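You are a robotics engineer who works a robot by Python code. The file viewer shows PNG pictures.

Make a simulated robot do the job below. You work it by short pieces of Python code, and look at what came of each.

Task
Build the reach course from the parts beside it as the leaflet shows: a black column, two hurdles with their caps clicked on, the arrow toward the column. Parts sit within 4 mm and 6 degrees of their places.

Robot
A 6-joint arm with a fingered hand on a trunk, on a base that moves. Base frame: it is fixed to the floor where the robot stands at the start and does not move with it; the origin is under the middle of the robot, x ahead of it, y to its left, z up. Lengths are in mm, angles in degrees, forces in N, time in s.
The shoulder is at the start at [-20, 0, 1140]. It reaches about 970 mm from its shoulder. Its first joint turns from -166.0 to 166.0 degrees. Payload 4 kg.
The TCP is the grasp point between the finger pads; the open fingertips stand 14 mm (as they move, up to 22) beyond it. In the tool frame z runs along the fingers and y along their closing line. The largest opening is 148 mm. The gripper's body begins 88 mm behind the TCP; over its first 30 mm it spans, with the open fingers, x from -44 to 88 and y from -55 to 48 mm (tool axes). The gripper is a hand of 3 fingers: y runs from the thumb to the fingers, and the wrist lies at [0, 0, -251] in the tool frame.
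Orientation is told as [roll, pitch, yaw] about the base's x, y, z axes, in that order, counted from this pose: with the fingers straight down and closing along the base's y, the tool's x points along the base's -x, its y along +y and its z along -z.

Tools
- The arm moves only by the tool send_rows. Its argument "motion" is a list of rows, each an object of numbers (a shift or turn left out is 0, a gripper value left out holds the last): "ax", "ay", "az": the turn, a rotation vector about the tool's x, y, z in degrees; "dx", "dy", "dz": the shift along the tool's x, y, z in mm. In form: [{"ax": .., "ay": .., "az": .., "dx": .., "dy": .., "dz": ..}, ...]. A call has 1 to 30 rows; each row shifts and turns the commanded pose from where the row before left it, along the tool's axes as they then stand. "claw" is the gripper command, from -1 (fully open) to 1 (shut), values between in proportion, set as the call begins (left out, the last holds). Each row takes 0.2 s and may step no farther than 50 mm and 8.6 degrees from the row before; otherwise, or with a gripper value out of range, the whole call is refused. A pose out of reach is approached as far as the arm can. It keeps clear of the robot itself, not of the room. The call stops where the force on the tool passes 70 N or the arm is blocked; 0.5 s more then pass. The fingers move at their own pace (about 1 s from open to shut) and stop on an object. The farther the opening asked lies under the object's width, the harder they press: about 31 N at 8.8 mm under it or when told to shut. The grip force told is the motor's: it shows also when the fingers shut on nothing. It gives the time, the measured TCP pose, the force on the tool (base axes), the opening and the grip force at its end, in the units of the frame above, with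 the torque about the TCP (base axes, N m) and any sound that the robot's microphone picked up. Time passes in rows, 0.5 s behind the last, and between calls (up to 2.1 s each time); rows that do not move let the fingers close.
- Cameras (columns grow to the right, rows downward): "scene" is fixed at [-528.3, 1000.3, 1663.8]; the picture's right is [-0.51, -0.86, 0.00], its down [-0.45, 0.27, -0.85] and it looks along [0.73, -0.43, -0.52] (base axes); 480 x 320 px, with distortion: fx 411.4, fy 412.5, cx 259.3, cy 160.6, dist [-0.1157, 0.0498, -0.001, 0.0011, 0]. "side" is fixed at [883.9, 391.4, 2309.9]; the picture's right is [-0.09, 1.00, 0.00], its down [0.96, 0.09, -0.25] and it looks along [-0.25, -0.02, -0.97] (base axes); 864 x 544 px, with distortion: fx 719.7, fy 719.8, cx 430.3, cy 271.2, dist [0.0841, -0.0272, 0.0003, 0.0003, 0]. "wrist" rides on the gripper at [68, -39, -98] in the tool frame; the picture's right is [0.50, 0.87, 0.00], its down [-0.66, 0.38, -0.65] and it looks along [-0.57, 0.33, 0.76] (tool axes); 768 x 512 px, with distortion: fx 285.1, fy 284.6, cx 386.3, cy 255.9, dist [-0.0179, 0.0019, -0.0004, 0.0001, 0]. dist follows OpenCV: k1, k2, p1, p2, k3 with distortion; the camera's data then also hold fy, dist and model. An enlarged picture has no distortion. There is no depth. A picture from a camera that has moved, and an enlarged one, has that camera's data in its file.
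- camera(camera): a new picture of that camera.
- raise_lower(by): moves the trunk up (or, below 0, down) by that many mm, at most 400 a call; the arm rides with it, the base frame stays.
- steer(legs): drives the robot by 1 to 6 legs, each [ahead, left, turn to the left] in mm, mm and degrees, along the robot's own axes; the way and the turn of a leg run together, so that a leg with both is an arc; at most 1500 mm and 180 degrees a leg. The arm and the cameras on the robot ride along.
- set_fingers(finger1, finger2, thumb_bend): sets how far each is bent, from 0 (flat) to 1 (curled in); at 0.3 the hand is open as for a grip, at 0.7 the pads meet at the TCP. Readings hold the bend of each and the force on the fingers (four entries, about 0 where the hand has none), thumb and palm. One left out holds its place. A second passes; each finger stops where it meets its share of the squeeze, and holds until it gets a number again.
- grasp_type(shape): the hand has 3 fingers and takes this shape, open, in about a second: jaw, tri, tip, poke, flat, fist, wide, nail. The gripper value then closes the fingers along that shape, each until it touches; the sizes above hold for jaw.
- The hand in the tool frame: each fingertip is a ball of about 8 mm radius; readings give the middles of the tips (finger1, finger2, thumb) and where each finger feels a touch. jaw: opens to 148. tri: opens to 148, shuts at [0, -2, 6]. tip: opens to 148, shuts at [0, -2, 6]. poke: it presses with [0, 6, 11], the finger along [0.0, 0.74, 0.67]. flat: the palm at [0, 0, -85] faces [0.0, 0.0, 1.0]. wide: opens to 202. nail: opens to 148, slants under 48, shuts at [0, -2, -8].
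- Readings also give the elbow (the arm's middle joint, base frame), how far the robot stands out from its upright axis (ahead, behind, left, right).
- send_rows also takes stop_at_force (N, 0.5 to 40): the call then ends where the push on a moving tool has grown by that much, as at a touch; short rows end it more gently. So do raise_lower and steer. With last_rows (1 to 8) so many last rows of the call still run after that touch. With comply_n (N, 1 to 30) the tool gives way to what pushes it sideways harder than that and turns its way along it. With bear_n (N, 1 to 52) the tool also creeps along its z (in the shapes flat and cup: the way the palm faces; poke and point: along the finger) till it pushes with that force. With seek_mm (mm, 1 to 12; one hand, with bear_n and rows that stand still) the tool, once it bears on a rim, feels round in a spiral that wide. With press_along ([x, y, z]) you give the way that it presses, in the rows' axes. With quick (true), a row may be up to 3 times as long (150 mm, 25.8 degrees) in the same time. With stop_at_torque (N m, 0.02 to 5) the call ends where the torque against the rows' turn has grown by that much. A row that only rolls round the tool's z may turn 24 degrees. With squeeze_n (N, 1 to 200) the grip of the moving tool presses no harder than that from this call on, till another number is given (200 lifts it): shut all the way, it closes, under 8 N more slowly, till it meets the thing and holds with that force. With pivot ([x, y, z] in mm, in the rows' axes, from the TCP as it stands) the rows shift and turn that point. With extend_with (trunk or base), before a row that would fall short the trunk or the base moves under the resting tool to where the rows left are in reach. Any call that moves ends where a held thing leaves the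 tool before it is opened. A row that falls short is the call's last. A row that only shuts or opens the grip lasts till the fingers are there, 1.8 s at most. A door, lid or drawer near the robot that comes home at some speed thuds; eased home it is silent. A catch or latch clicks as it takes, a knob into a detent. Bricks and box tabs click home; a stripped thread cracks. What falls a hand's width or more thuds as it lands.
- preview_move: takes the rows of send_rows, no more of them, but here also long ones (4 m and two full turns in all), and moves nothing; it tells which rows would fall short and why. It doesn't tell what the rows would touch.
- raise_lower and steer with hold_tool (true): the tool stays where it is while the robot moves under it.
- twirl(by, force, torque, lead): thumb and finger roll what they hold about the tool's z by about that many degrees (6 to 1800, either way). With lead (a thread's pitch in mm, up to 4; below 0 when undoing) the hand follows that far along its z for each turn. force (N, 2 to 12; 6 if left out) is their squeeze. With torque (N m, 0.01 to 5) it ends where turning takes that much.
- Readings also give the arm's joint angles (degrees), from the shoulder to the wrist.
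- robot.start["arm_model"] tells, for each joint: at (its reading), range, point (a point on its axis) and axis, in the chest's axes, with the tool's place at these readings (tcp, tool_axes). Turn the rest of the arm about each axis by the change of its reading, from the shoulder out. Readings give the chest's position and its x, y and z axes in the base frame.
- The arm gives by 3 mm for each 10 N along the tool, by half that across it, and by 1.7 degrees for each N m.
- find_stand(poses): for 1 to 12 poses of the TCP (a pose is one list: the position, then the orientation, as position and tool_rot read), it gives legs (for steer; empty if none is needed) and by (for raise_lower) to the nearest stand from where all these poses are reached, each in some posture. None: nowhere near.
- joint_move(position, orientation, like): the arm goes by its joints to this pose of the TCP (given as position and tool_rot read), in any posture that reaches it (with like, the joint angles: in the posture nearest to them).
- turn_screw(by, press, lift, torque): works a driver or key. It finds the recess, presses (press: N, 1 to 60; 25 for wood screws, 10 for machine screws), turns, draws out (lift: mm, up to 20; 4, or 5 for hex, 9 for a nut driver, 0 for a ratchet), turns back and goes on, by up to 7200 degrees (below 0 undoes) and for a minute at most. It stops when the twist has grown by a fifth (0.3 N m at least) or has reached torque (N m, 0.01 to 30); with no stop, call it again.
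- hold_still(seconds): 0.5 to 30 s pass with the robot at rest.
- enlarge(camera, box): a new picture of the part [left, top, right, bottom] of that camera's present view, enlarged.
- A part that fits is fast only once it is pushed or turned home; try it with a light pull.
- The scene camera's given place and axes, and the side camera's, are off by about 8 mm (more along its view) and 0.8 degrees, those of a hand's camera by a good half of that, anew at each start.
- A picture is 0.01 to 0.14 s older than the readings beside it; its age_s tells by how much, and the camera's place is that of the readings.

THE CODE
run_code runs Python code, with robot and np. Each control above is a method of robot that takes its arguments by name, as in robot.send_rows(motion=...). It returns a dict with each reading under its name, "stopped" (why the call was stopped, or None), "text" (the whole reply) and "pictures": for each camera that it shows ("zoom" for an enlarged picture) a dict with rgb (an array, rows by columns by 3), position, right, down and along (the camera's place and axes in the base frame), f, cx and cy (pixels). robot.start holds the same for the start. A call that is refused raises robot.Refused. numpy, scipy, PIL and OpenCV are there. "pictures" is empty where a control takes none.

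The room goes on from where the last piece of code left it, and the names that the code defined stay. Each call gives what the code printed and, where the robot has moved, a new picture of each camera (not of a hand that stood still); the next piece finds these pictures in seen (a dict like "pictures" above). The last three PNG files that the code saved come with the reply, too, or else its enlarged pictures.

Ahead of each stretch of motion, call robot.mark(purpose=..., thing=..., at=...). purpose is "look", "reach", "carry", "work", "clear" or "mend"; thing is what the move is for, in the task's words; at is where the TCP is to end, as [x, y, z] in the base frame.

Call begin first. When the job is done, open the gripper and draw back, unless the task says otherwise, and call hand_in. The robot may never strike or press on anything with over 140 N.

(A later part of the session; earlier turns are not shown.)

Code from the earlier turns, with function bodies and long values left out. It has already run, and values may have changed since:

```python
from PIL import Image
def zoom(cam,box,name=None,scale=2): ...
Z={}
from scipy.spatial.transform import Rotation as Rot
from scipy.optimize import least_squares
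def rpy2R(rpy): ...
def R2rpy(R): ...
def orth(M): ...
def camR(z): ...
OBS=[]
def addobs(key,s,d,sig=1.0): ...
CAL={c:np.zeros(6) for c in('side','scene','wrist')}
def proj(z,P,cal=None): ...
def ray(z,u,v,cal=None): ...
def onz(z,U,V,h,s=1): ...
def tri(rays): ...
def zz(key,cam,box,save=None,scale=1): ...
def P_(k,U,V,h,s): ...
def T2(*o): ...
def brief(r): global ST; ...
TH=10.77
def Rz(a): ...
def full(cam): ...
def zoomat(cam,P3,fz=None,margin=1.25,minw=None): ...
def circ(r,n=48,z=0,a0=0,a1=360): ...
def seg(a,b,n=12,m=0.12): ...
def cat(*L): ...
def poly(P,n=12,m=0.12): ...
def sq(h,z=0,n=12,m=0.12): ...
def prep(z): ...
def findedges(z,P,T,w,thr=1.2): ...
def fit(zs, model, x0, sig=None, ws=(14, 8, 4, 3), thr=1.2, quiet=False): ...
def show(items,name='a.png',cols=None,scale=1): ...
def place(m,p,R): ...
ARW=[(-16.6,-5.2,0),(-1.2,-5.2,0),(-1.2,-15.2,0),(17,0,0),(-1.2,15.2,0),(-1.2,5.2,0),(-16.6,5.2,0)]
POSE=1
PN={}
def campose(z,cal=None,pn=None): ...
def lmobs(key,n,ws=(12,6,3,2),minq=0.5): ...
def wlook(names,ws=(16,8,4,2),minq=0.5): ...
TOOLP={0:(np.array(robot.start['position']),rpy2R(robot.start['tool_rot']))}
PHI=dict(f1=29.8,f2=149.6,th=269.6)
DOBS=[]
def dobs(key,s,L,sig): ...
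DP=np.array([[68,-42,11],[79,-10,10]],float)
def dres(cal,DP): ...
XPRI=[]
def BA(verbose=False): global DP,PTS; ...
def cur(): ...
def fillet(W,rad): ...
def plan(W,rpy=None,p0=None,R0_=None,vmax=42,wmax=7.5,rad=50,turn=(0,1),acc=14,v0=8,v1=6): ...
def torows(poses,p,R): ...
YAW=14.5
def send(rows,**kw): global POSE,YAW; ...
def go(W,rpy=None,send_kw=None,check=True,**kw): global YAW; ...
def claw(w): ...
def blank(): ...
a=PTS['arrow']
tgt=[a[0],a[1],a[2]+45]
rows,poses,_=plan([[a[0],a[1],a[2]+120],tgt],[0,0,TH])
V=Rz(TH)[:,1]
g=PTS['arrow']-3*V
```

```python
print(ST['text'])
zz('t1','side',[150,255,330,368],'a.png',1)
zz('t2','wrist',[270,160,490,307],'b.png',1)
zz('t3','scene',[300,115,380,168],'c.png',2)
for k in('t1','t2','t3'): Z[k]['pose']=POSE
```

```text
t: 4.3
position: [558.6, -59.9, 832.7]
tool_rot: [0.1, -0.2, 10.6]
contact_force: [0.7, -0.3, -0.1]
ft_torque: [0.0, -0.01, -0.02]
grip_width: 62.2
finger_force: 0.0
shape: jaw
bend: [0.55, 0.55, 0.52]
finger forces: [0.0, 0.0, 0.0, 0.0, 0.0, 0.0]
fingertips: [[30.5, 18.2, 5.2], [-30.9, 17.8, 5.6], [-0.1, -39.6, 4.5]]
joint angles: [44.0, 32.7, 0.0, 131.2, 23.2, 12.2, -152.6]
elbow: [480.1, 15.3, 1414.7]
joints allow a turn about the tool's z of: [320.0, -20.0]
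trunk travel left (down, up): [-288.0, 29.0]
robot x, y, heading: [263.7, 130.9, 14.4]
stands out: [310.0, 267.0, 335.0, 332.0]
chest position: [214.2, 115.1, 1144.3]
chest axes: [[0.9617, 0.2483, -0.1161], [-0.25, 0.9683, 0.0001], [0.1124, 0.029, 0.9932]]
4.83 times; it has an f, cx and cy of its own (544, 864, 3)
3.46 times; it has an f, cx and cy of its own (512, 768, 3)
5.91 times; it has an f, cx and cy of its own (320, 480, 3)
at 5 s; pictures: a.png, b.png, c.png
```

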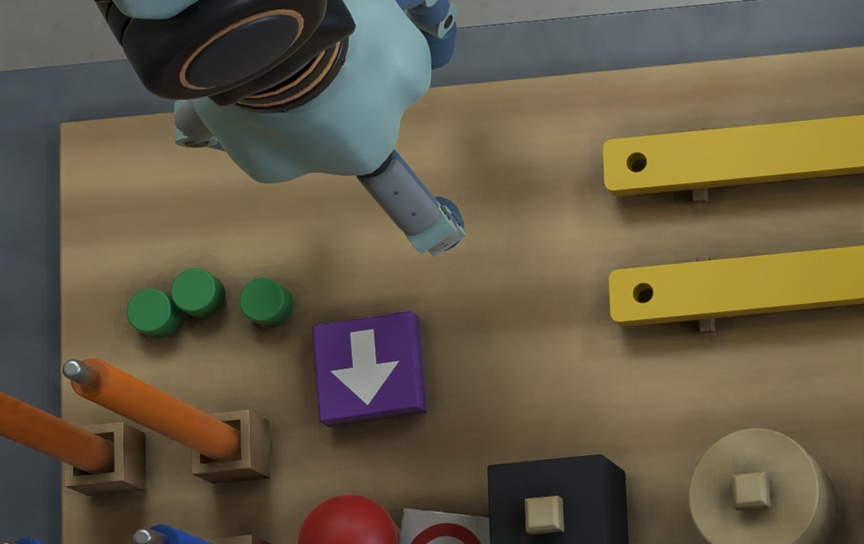

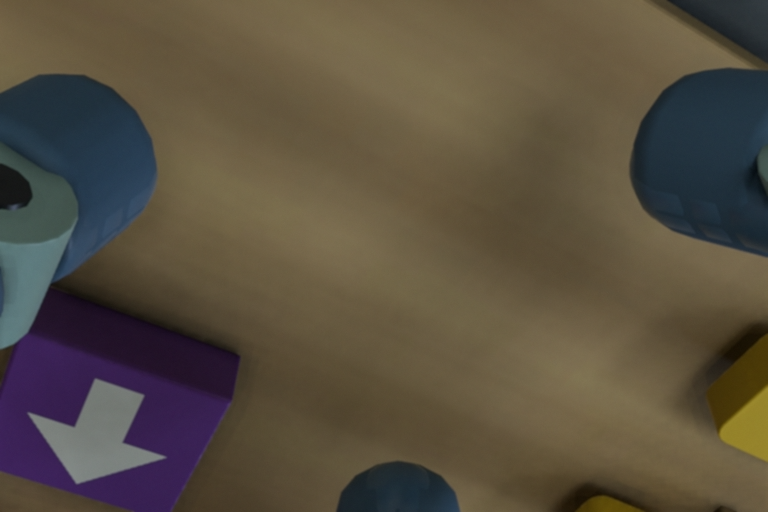

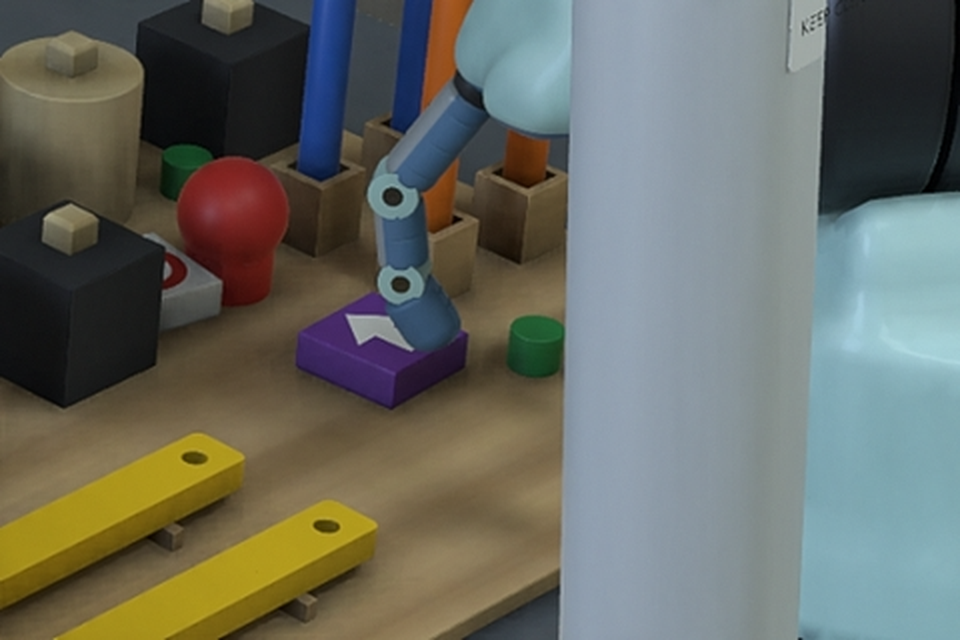

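```python
OBS_old_arrow=[o for o in OBS if o[1]=='arrow']
def arrowfit(zs,p0,yaw=TH,ws=(16,8,4,2),h=None):
    m=poly(ARW,6,.2)
    return fit(zs,lambda x,z:place(m,np.array([x[0],x[1],h or PTS['arrow'][2]]),Rz(x[2])),[p0[0],p0[1],yaw],[20,20,20],ws=ws)
g0=onz(Z['t1'],366,366,783.7);print(g0)
x=arrowfit([Z['t1']],g0,13)
z=zoomat('side',[[x[0]-40,x[1]-40,784],[x[0]+40,x[1]+40,784]]); x2=arrowfit([z],x,x[2])
zw=zoomat('wrist',[[x[0]-30,x[1]-30,784],[x[0]+30,x[1]+30,784],[x[0]-30,x[1]+30,784],[x[0]+30,x[1]-30,784]]); x3=arrowfit([zw],x,x[2])
AM=robot.start['arm_model']
JI=[0,1,3,4,5,6]
def fk(q,chest=None):
    c=chest or ST; Cp=np.array(c['chest position']);CR=orth(np.array(c['chest axes']).T)
    Rr=np.eye(3);t=np.zeros(3);pts=[]
    for i in JI:
        a=np.array(AM['axis'][i]);a=a/np.linalg.norm(a);pt=np.array(AM['point'][i]);pts.append(Cp+CR@(Rr@pt+t))
        Q=Rot.from_rotvec(a*np.radians(q[i]-AM['at'][i])).as_matrix()
        t=t+Rr@(pt-Q@pt);Rr=Rr@Q
    return Cp+CR@(Rr@np.array(AM['tcp'])+t),CR@Rr@orth(np.array(AM['tool_axes']).T),pts
def ik(p,R,q0,chest=None):
    def f(x):
        q=np.zeros(7);q[JI]=x;a,B,_=fk(q,chest);return np.r_[a-p,Rot.from_matrix(B@R.T).as_rotvec()*300]
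    s=least_squares(f,np.array(q0)[JI]);q=np.zeros(7);q[JI]=s.x;return q,np.linalg.norm(s.fun)
print(fk(ST['joint angles'])[0],R2rpy(fk(ST['joint angles'])[1]))
KEY=dict(arrow=(650,-50,790,10),tgt=(736,-13,790,-90),PA=(491,601,800,-80),PT=(484,305,800,-80),col0=(584,324,830,-80),colT=(584,324,1290,-80),H1=(451,411,950,-80),H3=(430,519,870,-80),bar1=(537,119,790,-80),bar2=(596,130,790,-80),K1=(833,-125,805,10),via=(460,310,1000,-80))
def tab(chest=None):
    for k,(a,b,c,y) in KEY.items():
        q,e=ik(np.array([a,b,c]),rpy2R([0,0,y]),[0,20,0,110,0,45,-90-y],chest);print(k,q[JI].round(0),round(e,1))
tab()
show([(zw,place(poly(ARW,6,.2),np.array([x3[0],x3[1],783.7]),Rz(x3[2]))[0]),(full('wrist'),None)])
```

```text
[653.25 -61.52 783.7 ]
fit [654.13 -62.09  13.76] inl 1.00 med 0.13 sd [0.12 0.12 0.58]
fit [654.18 -62.06  13.77] inl 0.86 med 0.18 sd [0.1  0.1  0.52]
fit [654.53 -62.84  13.9 ] inl 0.86 med 0.12 sd [0.06 0.06 0.29]
[557.8  -58.88 832.68] [ 0.09 -0.13 10.54]
arrow [  37.   43.  115.   14.   17. -135.] 0.0
tgt [ 29.  48. 100.   7.  27. -21.] 0.0
PA [-47.  50.  94.  -9.  32.  60.] 0.0
PT [ -22.   35.  141. -127.    3.  153.] 0.0
col0 [-16.  33. 125.  -7.  15.  27.] 0.0
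colT [-18.  -5.  90.  -2.  88.  23.] 0.0
H1 [-41.  13. 132.  -9.  29.  53.] 0.0
H3 [-50.  33. 118. -12.  26.  65.] 0.0
bar1 [  15.   37.  141.  160.    5. -170.] 0.0
bar2 [ 13.  38. 131.  19.   5. -27.] 0.0
K1 [  37.   61.   66.    5.   48. -126.] 0.0
via [-28.  -3. 142.  -5.  35.  36.] 0.0
at 5 s; pictures: a.png
```

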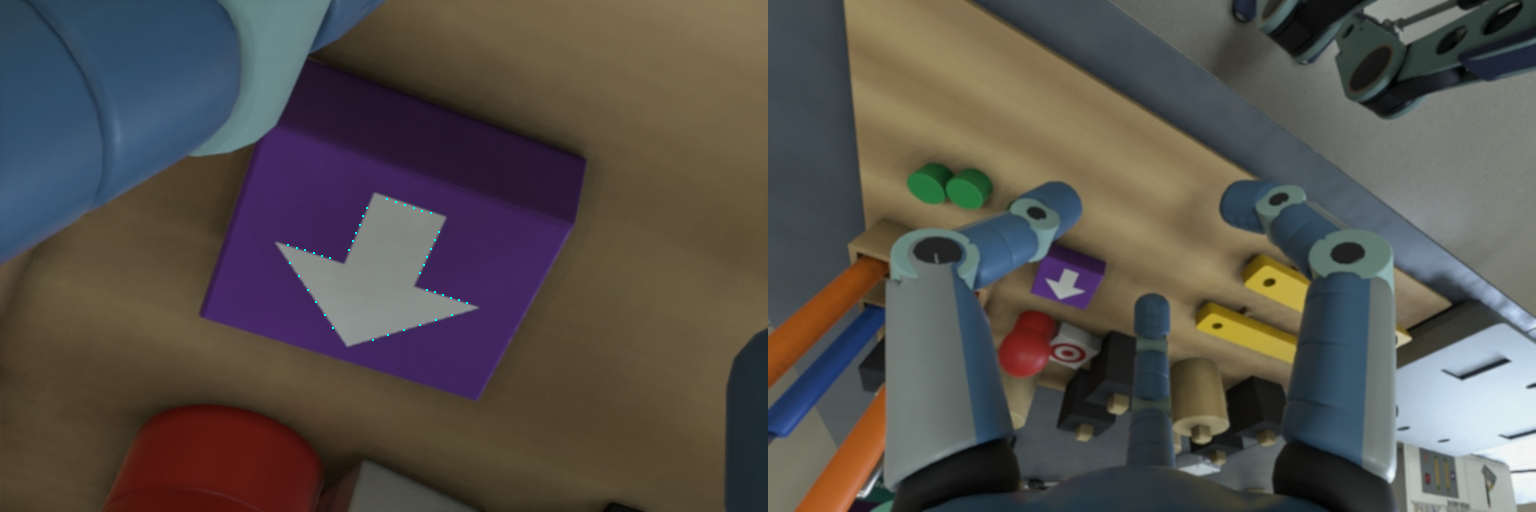

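```python
r=robot.camera(camera='wrist'); print(r['text'])
zz('g1','wrist',[110,170,330,317],'a.png',1)
zz('g2','wrist',[430,170,650,317],'b.png',1)
for k in('g1','g2'): Z[k]['pose']=POSE
L=wlook(['y1R','y2R','tgt','W2t','H1','H3'])
```

```text
taken
3.42 times; it has an f, cx and cy of its own (512, 768, 3)
3.43 times; it has an f, cx and cy of its own (512, 768, 3)
w2_y1R y1R [ 0.47 -1.78] inl 0.78 med 0.42 
w2_y2R y2R [ 0.04 -1.71] inl 1.00 med 0.25 
w2_tgt tgt [ 0.1  -0.98] inl 0.94 med 0.46 
w2_W2t W2t [-1.23 -3.15] inl 0.57 med 0.51 
w2_H1 H1 [ 1.8  -7.62] inl 0.52 med 0.09 
w2_H3 H3 [0. 0.] inl 0.00 med 9.00 REJECT
at 5 s; pictures: a.png, b.png
```

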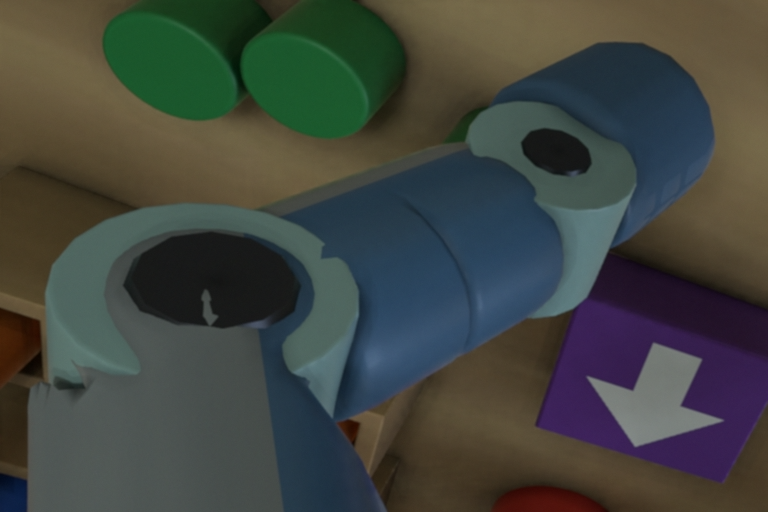

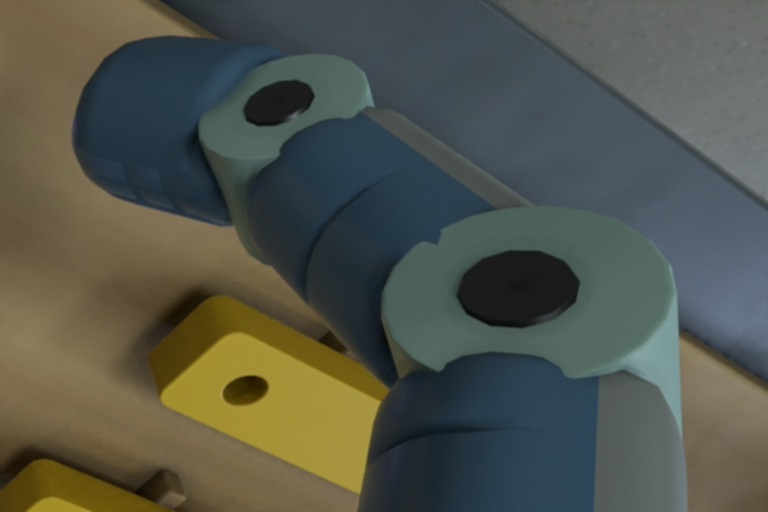

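```python
OBS[:]=[o for o in OBS if not(o[0] in('w2_H1','w2_W2t'))]
TOOLP[POSE]=cur()
# the moved arrow as a new landmark
Z['t4']=z; Z['t5']=zw
for k,xx in(('t4',x2),('t5',x3)):
    u,v=proj(Z[k],[xx[0],xx[1],PTS['arrow'][2]]); OBS.append((k,'arrow2',u,v,0.4))
BA(['arrow2','tgt','PA','PT','H1','stud','K1','o2','bNR'])
def disc(key,f,j,sd_,u,v):
    zc=Z[key];p,R=TOOLP[zc['pose']];e=PN.get(zc['pose'],np.zeros(6))
    p=p+e[:3];R=Rot.from_rotvec(np.radians(e[3:])).as_matrix()@R@Rz(PHI[f])
    o,d=ray(zc,u,v);o=R.T@(o-p);d=R.T@d
    return (o+d*(sd_*DP[j,2]-o[1])/d[1])[[0,2]]
print('th',disc('g1','th',0,1,212,279),disc('g1','th',1,1,556,151))
print('f1',disc('g2','f1',0,-1,518,288),disc('g2','f1',1,-1,279,103))
blank()
```

```text
{'side': array([ 0.8 , -2.02,  4.82,  0.25,  0.08,  0.12]), 'scene': array([ 0.88,  9.19, 12.19, -0.29, -0.07, -0.23]), 'wrist': array([ 1.28, -3.96, -3.04,  0.54,  0.04, -0.28])} wrist sd [0.16 0.68 0.79 0.06 0.06 0.06] rms 0.4319861664744256
{0: array([ 0.05, -0.25,  0.04, -0.02,  0.05, -0.04]), 1: array([ 0.19,  0.04, -0.24, -0.04, -0.08, -0.03]), 2: array([-0.24,  0.19,  0.21,  0.09,  0.06,  0.01])}
DP [ 66.51 -46.39   9.15  78.23 -14.7    8.29]
arrow2 [654.76 -62.15 783.33] [0.38 0.3  1.09]
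tgt [736.98 -13.74 783.29] [0.45 0.36 1.09]
PA [491.5  602.18 787.91] [0.77 0.94 1.13]
PT [485.   305.74 787.91] [0.52 0.6  1.13]
H1 [451.43 411.28 787.91] [0.59 0.69 1.13]
stud [585.05 324.56 799.53] [0.81 0.84 1.58]
K1 [ 833.5  -125.15  828.18] [0.7  0.64 1.19]
o2 [ 693.96 -115.71  980.74] [0.59 0.56 1.27]
bNR [ 552.75 -223.77  765.95] [0.65 0.77 1.55]
th [ 63.69 -44.33] [ 48.99 -14.29]
f1 [ 61.66 -43.85] [ 55.64 -10.59]
at 5 s; pictures: a.png
```

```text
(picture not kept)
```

```python
def bend(r): return float(0.3+(82.2-r)/185.5)
def fingers(r1=None,r2=None,rt=None):
    global POSE
    kw={k:bend(v) for k,v in(('finger1',r1),('finger2',r2),('thumb_bend',rt)) if v is not None}
    r=robot.set_fingers(**kw); POSE+=1; brief(r); print('   radii',[round(float(np.hypot(t[0],t[1])),1) for t in r['fingertips']]); return r
AY=13.85; a=PTS['arrow2']; g=a+Rz(AY)@[-1.0,20,0]
robot.mark(purpose='reach',thing='arrow tile',at=[round(g[0]),round(g[1]),785])
fingers(30,30,56)
r=go([[g[0],g[1],835],[g[0],g[1],808]],[0,0,AY],check=False,rad=40)
```

```text
STOP: None | t 5.8 | position [558.6, -59.7, 833.0] | tool_rot [0.1, -0.2, 10.6] | contact_force [0.6, -0.6, -0.1] | ft_torque [0.01, -0.01, -0.01] | grip_width 60.8 | finger_force 0.1 | bend [0.58, 0.58, 0.45] | finger forces [0.1, 0.0, 0.0, 0.0, 0.1, 0.1] | fingertips [[26.7, 14.7, 5.8], [-26.5, 14.6, 6.2], [0.2, -56.0, 5.4]]
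   > mean force: [0.15, 0.22, 0.24]
   radii [30.5, 30.3, 56.0]
5 rows
STOP: None | t 7.3 | position [648.4, -40.5, 807.4] | tool_rot [0.1, 0.3, 14.0] | contact_force [-0.1, 0.3, 0.4] | ft_torque [-0.01, 0.0, 0.02] | grip_width 60.8 | finger_force 0.1 | bend [0.58, 0.58, 0.45] | finger forces [0.0, 0.1, 0.0, 0.1, 0.1, 0.0] | fingertips [[26.7, 14.7, 5.8], [-26.5, 14.6, 6.2], [0.2, -56.0, 5.4]]
   > joints allow a turn about the tool's z of: [310.0, -30.0]
   err [-0.6   2.47 -0.6 ] joints [35.8, 40.2, 0.0, 116.2, 11.7, 18.9, -136.1]
at 7 s; pictures: scene, wrist, side
```

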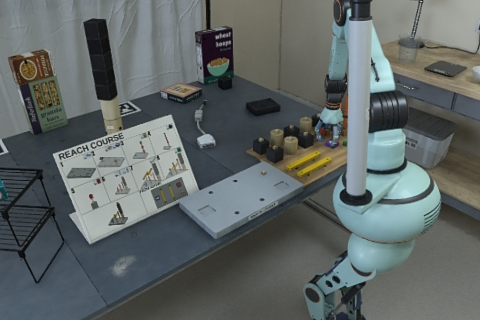

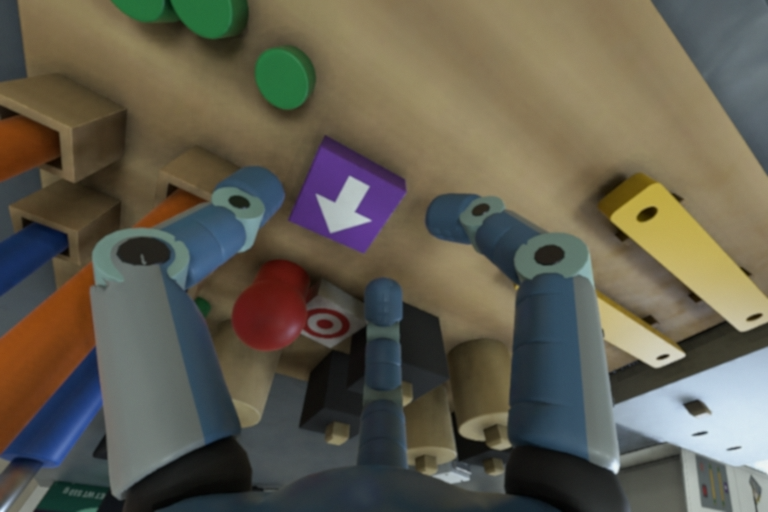

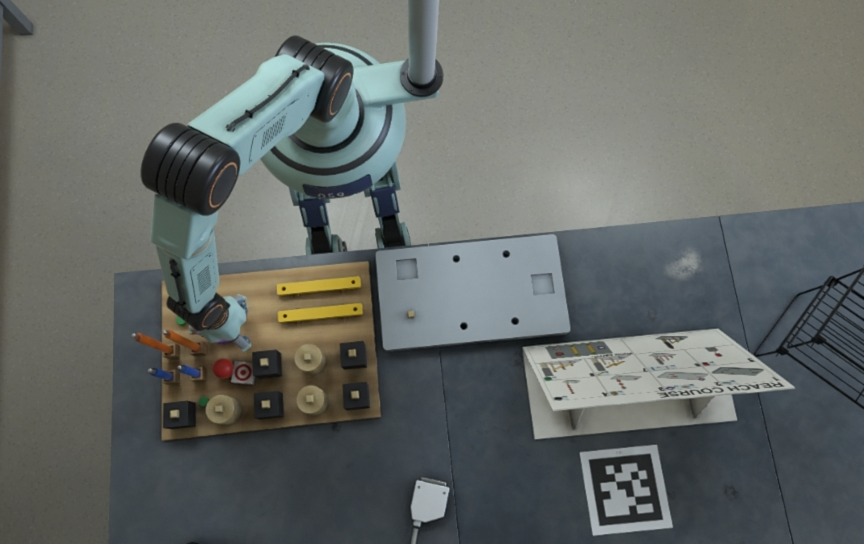

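```python
TOOLP[POSE]=cur()
def box3(c,h,zs=(0,)): return np.array([[c[0]+i*h,c[1]+j*h,c[2]+k] for i in(-1,1) for j in(-1,1) for k in zs])
def totool(P): p,R=cur(); return (np.asarray(P)-p)@R
fz=full('wrist')
zw=zoomat('wrist',box3(a,24,(0,-16)),fz,1.1)
m=poly(ARW,6,.2)
xa=fit([zw],lambda x,z:place(m,x[:3],Rz(x[3])),[*a,AY],[9,9,9,9])
xb=arrowfit([zw],a,AY)
print('tool',totool(xa[:3]),totool([xb[0],xb[1],PTS['arrow'][2]]))
Z['t6']=zw; u,v=proj(zw,xa[:3]); OBS.append(('t6','arrow2',u,v,0.6))
L=wlook(['y1R','y1L','y2L','tgt'])
def tileedges(h=22,H=16): return cat(sq(h,0),sq(h,-H),*[seg((i*h,j*h,0),(i*h,j*h,-H),5) for i in(-1,1) for j in(-1,1)])
show([(zw,place(cat(m,tileedges()),xa[:3],Rz(xa[3]))[0]),L[3]])
zz('g3','wrist',[90,160,310,307]); zz('g4','wrist',[410,170,630,317])
for k in('g3','g4'): Z[k]['pose']=POSE
show([(Z['g3'],None),(Z['g4'],None)],'b.png')
```

```text
fit [654.44 -63.98 783.15  13.96] inl 0.83 med 0.12 sd [0.35 0.18 0.62 0.23]
fit [654.37 -64.02  13.98] inl 0.83 med 0.12 sd [0.04 0.05 0.23]
tool [ -0.31 -24.29  24.21] [ -0.23 -24.31  24.08]
w4_y1R y1R [ 0.06 -0.7 ] inl 0.34 med 0.57 REJECT
w4_y1L y1L [-0.72 -3.43] inl 0.75 med 0.70 
w4_y2L y2L [-0.92 -3.26] inl 0.81 med 0.45 
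w4_tgt tgt [-0.61 -1.73] inl 0.93 med 0.25 
3.40 times; it has an f, cx and cy of its own (512, 768, 3)
3.43 times; it has an f, cx and cy of its own (512, 768, 3)
at 7 s; pictures: a.png, b.png
```

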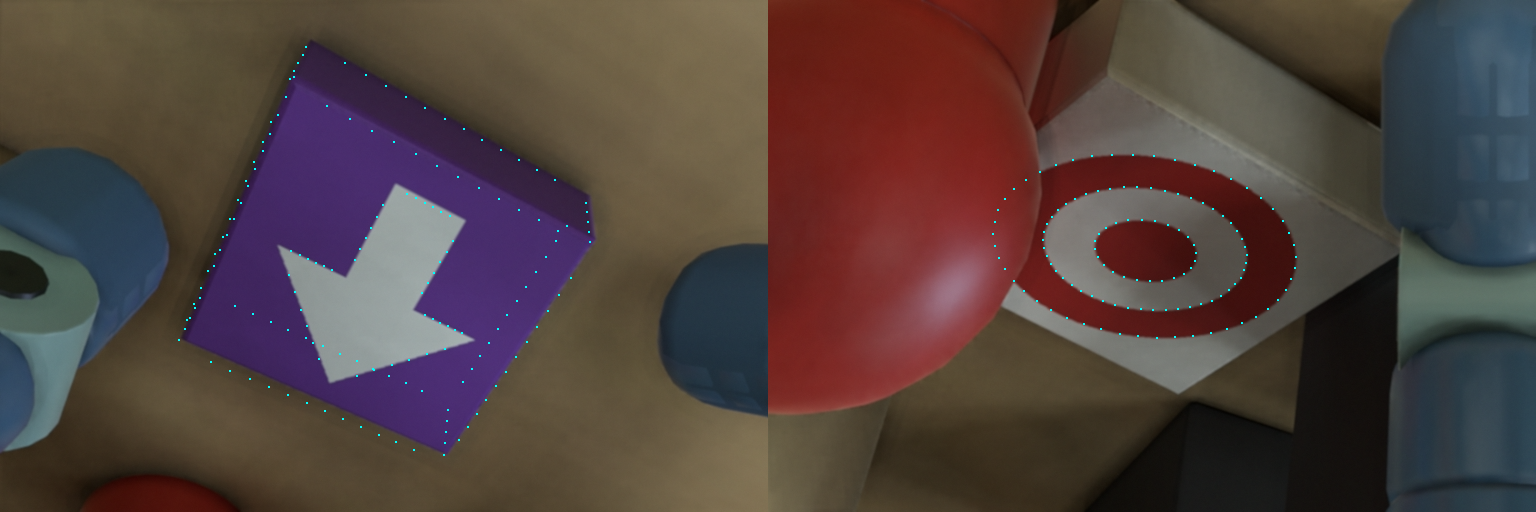

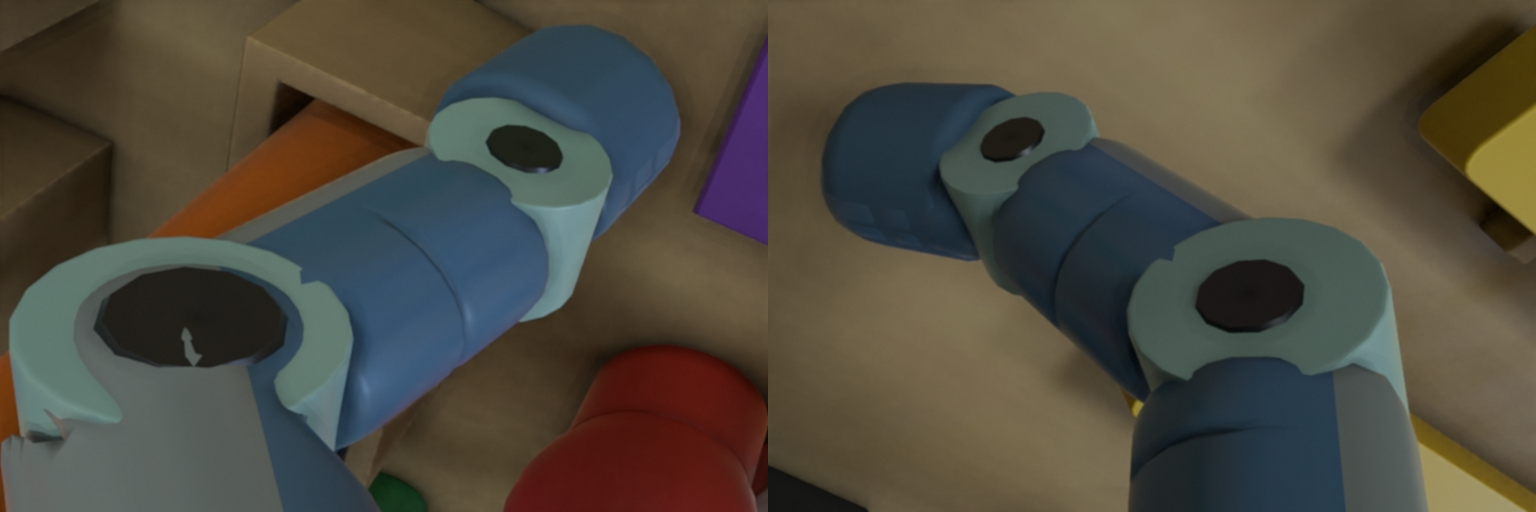

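```python
xt=fit([zw],lambda x,z:place(cat(seg((22,-22,0),(22,22,0)),seg((22,22,0),(-22,22,0)),seg((-22,22,-16),(-22,-22,-16)),seg((22,-22,0),(-22,-22,0))),np.array([x[0],x[1],xa[2]]),Rz(xa[3])),xa[:2],ws=(10,6,3))
off=Rz(xa[3]).T@np.r_[xt-xa[:2],0]; print('tile centre in arrow frame',off)
ARW=[(p[0]-off[0],p[1],0) for p in ARW]
p,R=cur(); c=np.r_[xt,xa[2]]; print(totool(c))
g=c+Rz(xa[3])@[0,20,0]+[0,0,1.8]
r=go([[g[0],g[1],p[2]-8],g],[0,0,xa[3]],dict(stop_at_force=4,squeeze_n=12),check=False,vmax=8,rad=5)
```

```text
fit [653.87 -64.06] inl 0.56 med 0.52 sd [0.04 0.05]
tile centre in arrow frame [-0.57  0.07  0.  ]
[  0.26 -24.22  24.21]
3 rows
STOP: None | t 8.6 | position [651.1, -45.4, 784.5] | tool_rot [-0.3, -0.1, 13.9] | contact_force [-0.3, 0.0, -0.1] | ft_torque [-0.01, -0.01, 0.01] | grip_width 60.8 | finger_force 0.1 | bend [0.58, 0.58, 0.45] | finger forces [0.0, 0.0, 0.0, 0.1, 0.1, 0.0] | fingertips [[26.7, 14.7, 5.8], [-26.5, 14.6, 6.2], [0.2, -56.0, 5.4]]
   > joints allow a turn about the tool's z of: [310.0, -30.0]
   err [ 2.05 -0.75 -0.45] joints [36.0, 43.7, 0.0, 115.0, 13.5, 16.2, -138.2]
at 9 s; pictures: scene, wrist, side
```

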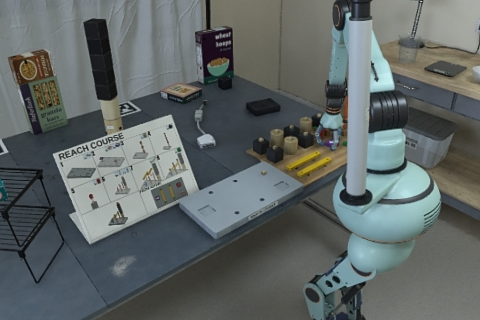

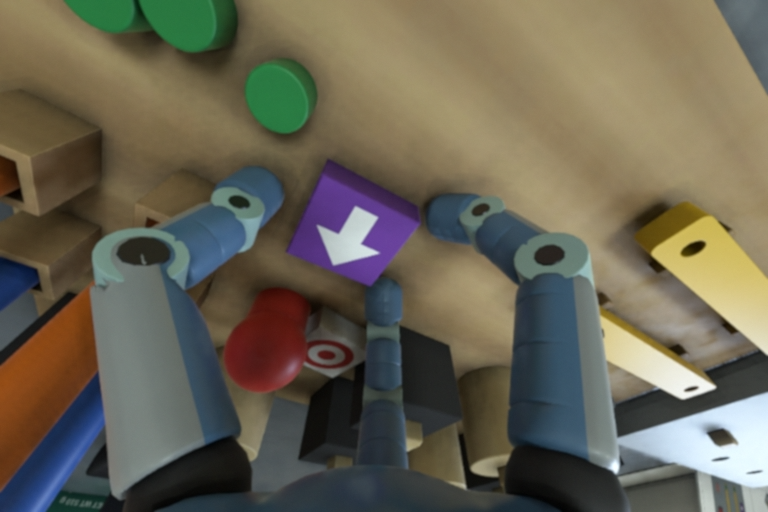

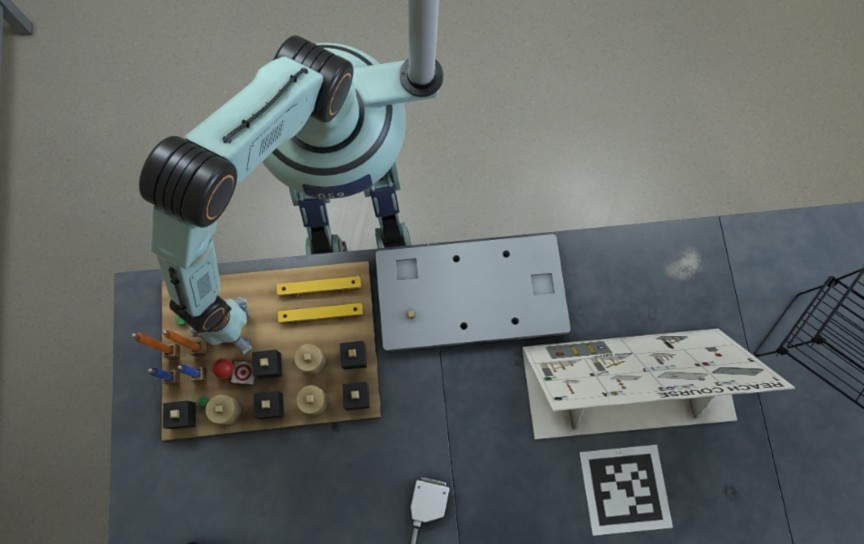

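```python
TOOLP[POSE]=cur()
m=poly(ARW,6,.2)
fz=full('wrist'); zw=zoomat('wrist',box3(c,24,(0,-16)),fz,1.1)
xa=fit([zw],lambda x,z:place(m,x[:3],Rz(x[3])),[*c,AY],[9,9,9,9])
print('tool',totool(xa[:3]))
L=wlook(['y1R','y1L','y2L','tgt'])
blank()
```

```text
fit [654.45 -63.04 784.96  13.87] inl 0.86 med 0.14 sd [0.34 0.2  0.49 0.23]
tool [  0.98 -17.93  -0.37]
w5_y1R y1R [-0.05  1.39] inl 0.53 med 0.41 
w5_y1L y1L [0. 0.] inl 0.00 med 9.00 REJECT
w5_y2L y2L [-0.05  3.94] inl 0.69 med 0.36 
w5_tgt tgt [2.54 1.02] inl 0.49 med 0.95 REJECT
at 9 s; pictures: a.png
```

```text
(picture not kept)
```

```python
def row(dx=0,dy=0,dz=0,ax=0,ay=0,az=0): return dict(dx=float(dx),dy=float(dy),dz=float(dz),ax=float(ax),ay=float(ay),az=float(az))
r=send([row(0.8,2.6,-2.0)])
def toolcam(z):
    # the same picture, with the camera given in the tool frame (free of reading noise)
    w=dict(z); w['cam']='tool'; w['position']=WC_P; w['R_']=WC_R; return w
S0=robot.start; p_,R_=TOOLP[0]
WC_P=np.array([68.,-39,-98]); 
print((np.array(S0['pictures']['wrist']['position'])-p_)@R_, (R_.T@camR(S0['pictures']['wrist'])).T.round(4).tolist())
fz=full('wrist'); p,R=cur(); print((np.array(fz['position'])-p)@R,(R.T@camR(fz)).T.round(4).tolist())
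zw=zoomat('wrist',box3(c,24,(0,-16)),fz,1.1)
xa=fit([zw],lambda x,z:place(m,x[:3],Rz(x[3])),[*c,AY],[9,9,9,9])
print('tool',totool(xa[:3])); blank()
```

```text
STOP: None | t 9.0 | position [648.9, -45.7, 787.5] | tool_rot [-0.3, -0.1, 13.9] | contact_force [-0.8, 0.5, -0.5] | ft_torque [-0.01, -0.05, -0.03] | grip_width 60.8 | finger_force 0.0 | bend [0.58, 0.58, 0.45] | finger forces [0.0, 0.0, 0.0, 0.1, 0.0, 0.0] | fingertips [[26.7, 14.7, 5.8], [-26.5, 14.6, 6.2], [0.2, -56.0, 5.4]]
   > joints allow a turn about the tool's z of: [310.0, -30.0]
[ 67.86 -39.39 -98.35] [[0.5014, 0.8652, -0.0028], [-0.6553, 0.3776, -0.6541], [-0.5649, 0.3299, 0.7564]]
[ 68.77 -38.46 -96.92] [[0.4994, 0.8664, 0.002], [-0.6549, 0.3791, -0.6537], [-0.5671, 0.3251, 0.7567]]
fit [653.77 -63.08 783.55  13.94] inl 0.86 med 0.11 sd [0.35 0.19 0.5  0.23]
tool [ -0.55 -18.02   4.05]
at 9 s; pictures: scene, wrist, side, a.png
```

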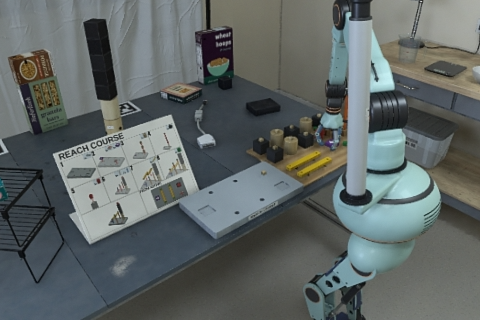

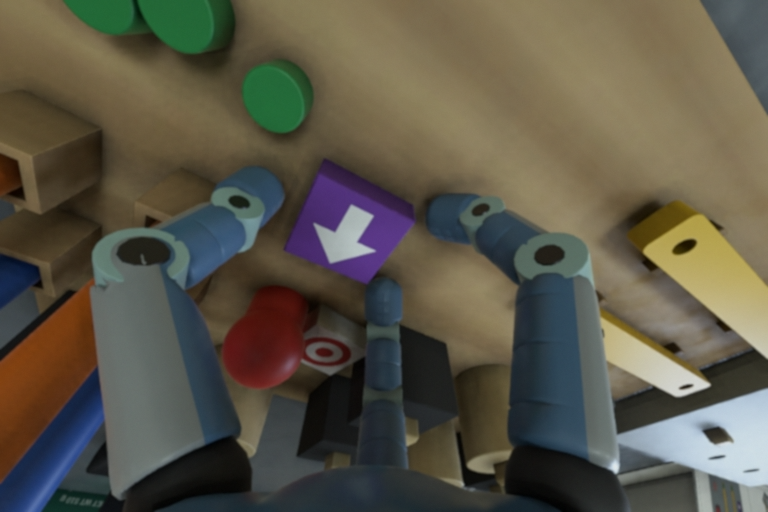

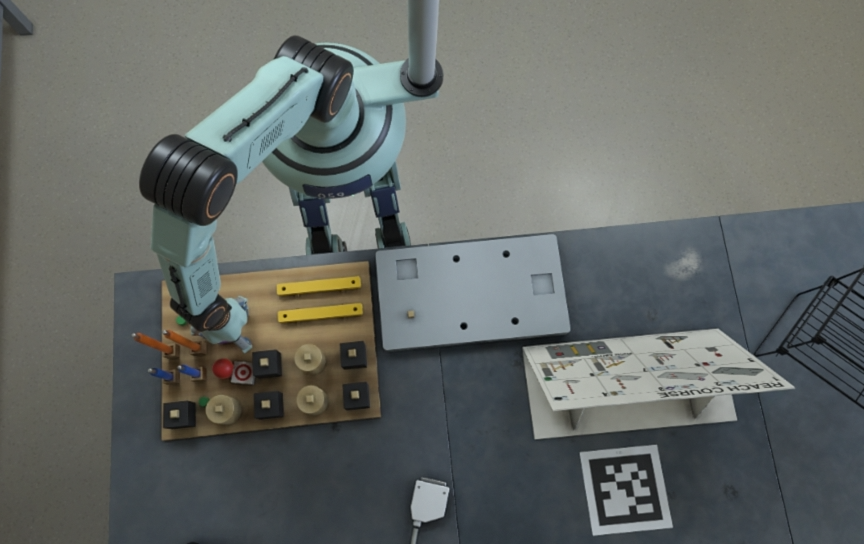

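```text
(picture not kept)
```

```python
print(ST['pictures'].keys())
p,R=cur()
for nm,zq in(('reply',ST['pictures'].get('wrist')),('seen',seen.get('wrist')),('fz',fz),('new',full('wrist')),('zoom',zw)):
    if zq is not None: print(nm,zq['position'],np.round(zq['along'],4).tolist(),(np.array(zq['position'])-p)@R,zq.get('age_s'))
r=robot.camera(camera='wrist'); print({k:v for k,v in r.items() if k!='pictures'})
blank()
```

```text
dict_keys([])
seen [591.1 -99.1 884.5] [0.4746, 0.4483, -0.7574] [ 68.77 -38.46 -96.92] 0.037
fz [591.1 -99.1 884.5] [0.4746, 0.4483, -0.7574] [ 68.77 -38.46 -96.92] 0.037
new [591.1 -99.1 884.5] [0.4746, 0.4483, -0.7574] [ 68.77 -38.46 -96.92] 0.037
zoom [591.1 -99.1 884.5] [0.4746, 0.4483, -0.7574] [ 68.77 -38.46 -96.92] 0.037
{'stopped': None, 'text': 'taken', 'taken': ''}
at 9 s; pictures: a.png
```

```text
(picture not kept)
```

```python
# camera mount in the tool frame, from pose 0 (tied to the finger pivots)
def mount():
    global MP,MR
    z0=Z['wf1']; pc,Rc=campose(z0); p,R=TOOLP[0]; e=PN[0]
    p=p+e[:3]; R=Rot.from_rotvec(np.radians(e[3:])).as_matrix()@R
    MP=R.T@(pc-p); MR=R.T@Rc
mount(); print(MP,MR.T.round(4).tolist())
def rawcam(z):
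    c=CAL['wrist'];R=camR(z); return np.array(z['position'])+R@c[:3],R@Rot.from_rotvec(np.radians(c[3:])).as_matrix()
def cam2tcp(z):
    pc,Rc=rawcam(z); R=Rc@MR.T; return pc-R@MP,R
for k,X in((Z['t6'],np.r_[xt,783.15]),(Z['w5_tgt'],[654.45,-63.04,784.96]),(zw,xa[:3])):
    p,R=cam2tcp(k); print(p,R2rpy(R),(np.array(X)-p)@R)
blank()
```

```text
[ 72.87 -40.86 -97.99] [[0.5051, 0.8631, -0.0002], [-0.6581, 0.385, -0.647], [-0.5583, 0.3269, 0.7625]]
[648.53 -42.78 806.92] [-0.13  0.27 13.82] [ -0.22 -21.89  23.82]
[650.72 -46.37 785.42] [-0.41 -0.15 13.72] [  0.33 -17.08   0.58]
[648.25 -45.45 786.1 ] [-0.56 -0.21 13.77] [ -1.16 -18.41   2.73]
at 9 s; pictures: a.png
```

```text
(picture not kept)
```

```python
r=send([row(-0.8,2.8,0.4)])
def T(z):
    w={k:v for k,v in z.items() if k not in('R_',)}; w['cam']='tool'; return w
_campose=campose
def campose(z,cal=None,pn=None):
    if z['cam']=='tool': return MP,MR
    return _campose(z,cal)
def tzoom(P,margin=1.15,fz=None):
    fz=fz or full('wrist'); return T(zoomat('wrist',P,T(fz),margin))
FL=np.diag([-1.,1,-1])   # a level, upright part in the tool frame
def Rt(x): return Rot.from_rotvec(np.radians([x[1],x[2],0]) if len(x)>2 else [0,0,0]).as_matrix()@FL@Rz(x[0])
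def arrow_in_hand(x0):
    z=tzoom(box3(x0[:3],24,(0,16)))
    x=fit([z],lambda x,z:place(poly(ARW,6,.2),x[:3],Rt(x[3:])),x0,[9,9,9,9,.5,.5]); return x,z
xh,zh=arrow_in_hand([-0.3,-21,2.3,0,0,0])
if abs(xh[1]+21)<1.8 and abs(xh[0])<2.5:
    r=fingers(14,14,45)
    xh,zh=arrow_in_hand(xh)
show([(zh,place(cat(poly(ARW,6,.2),tileedges()),xh[:3],Rt(xh[3:]))[0])])
```

```text
STOP: None | t 9.7 | position [649.5, -40.9, 787.2] | tool_rot [-0.3, -0.1, 13.9] | contact_force [0.0, 0.3, -0.1] | ft_torque [-0.03, -0.02, -0.02] | grip_width 60.8 | finger_force 0.0 | bend [0.58, 0.58, 0.45] | finger forces [0.0, 0.0, 0.0, 0.0, 0.2, 0.0] | fingertips [[26.7, 14.7, 5.8], [-26.5, 14.6, 6.2], [0.2, -56.0, 5.4]]
   > joints allow a turn about the tool's z of: [310.0, -30.0]
fit [  0.52 -22.53   2.38  -0.04  -0.16   0.15] inl 0.86 med 0.18 sd [0.39 0.1  0.51 0.31 0.39 0.55]
STOP: None | t 10.9 | position [649.6, -40.9, 787.6] | tool_rot [-0.3, -0.1, 13.9] | contact_force [-0.4, 0.4, 1.5] | ft_torque [-0.04, 0.0, 0.02] | grip_width 43.2 | finger_force 3.8 | bend [0.64, 0.62, 0.5] | finger forces [1.5, 2.3, 0.1, 0.1, 3.5, 0.0] | fingertips [[15.9, 9.7, 6.8], [-19.1, 10.8, 7.8], [-0.2, -45.6, 7.3]]
   > mean force: [0.08, -0.18, 0.32]
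   > touch: [[16.2, 3.3, 7.3], [-17.6, 5.2, 8.1], [-0.2, -40.3, 7.0]]
   radii [18.6, 21.9, 45.6]
fit [  2.41 -18.     2.69   3.51  -0.21   0.3 ] inl 0.86 med 0.18 sd [0.38 0.13 0.52 0.3  0.35 0.55]
at 11 s; pictures: scene, wrist, side, a.png
```

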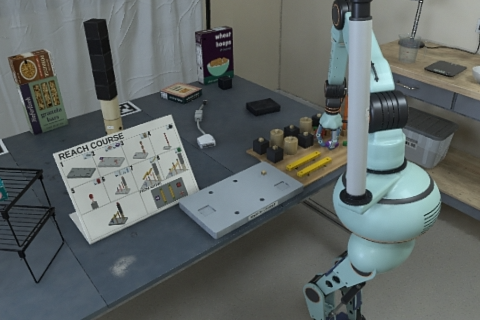

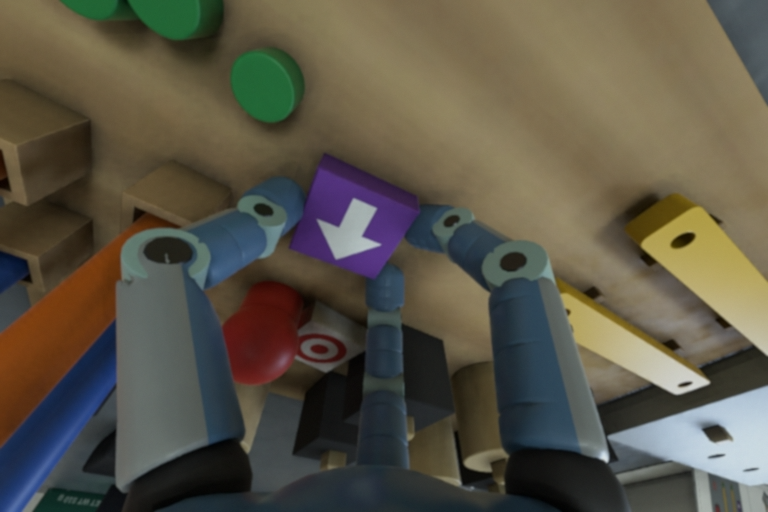

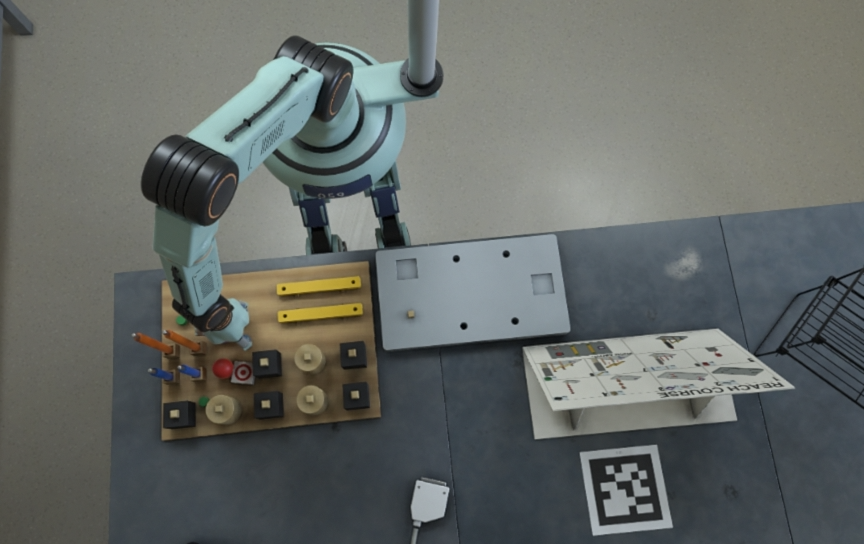

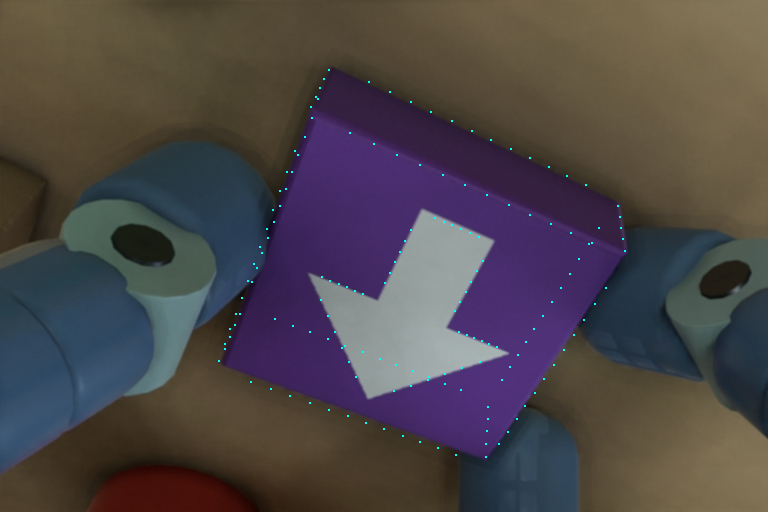

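```python
r=fingers(2,0,None)
xh,zh=arrow_in_hand(xh)
show([(zh,place(cat(poly(ARW,6,.2),tileedges()),xh[:3],Rt(xh[3:]))[0])])
```

```text
STOP: None | t 11.8 | position [649.5, -41.0, 787.0] | tool_rot [-0.3, -0.1, 13.9] | contact_force [-0.6, -0.1, 0.0] | ft_torque [0.04, 0.04, -0.02] | grip_width 42.2 | finger_force 6.7 | bend [0.65, 0.64, 0.49] | finger forces [4.3, 2.4, 0.1, 0.0, 6.8, 0.1] | fingertips [[13.6, 10.0, 6.6], [-14.6, 10.2, 7.0], [-0.5, -46.1, 5.1]]
   > mean force: [-0.01, 0.0, 0.61]
   > touch: [[13.5, 4.6, 7.2], [-15.0, 3.5, 7.3], [0.7, -40.4, 4.9]]
   radii [16.9, 17.8, 46.1]
fit [  0.78 -17.99   1.68   0.33   0.54   0.52] inl 0.86 med 0.19 sd [0.4  0.13 0.52 0.33 0.47 0.68]
at 12 s; pictures: scene, wrist, side, a.png
```

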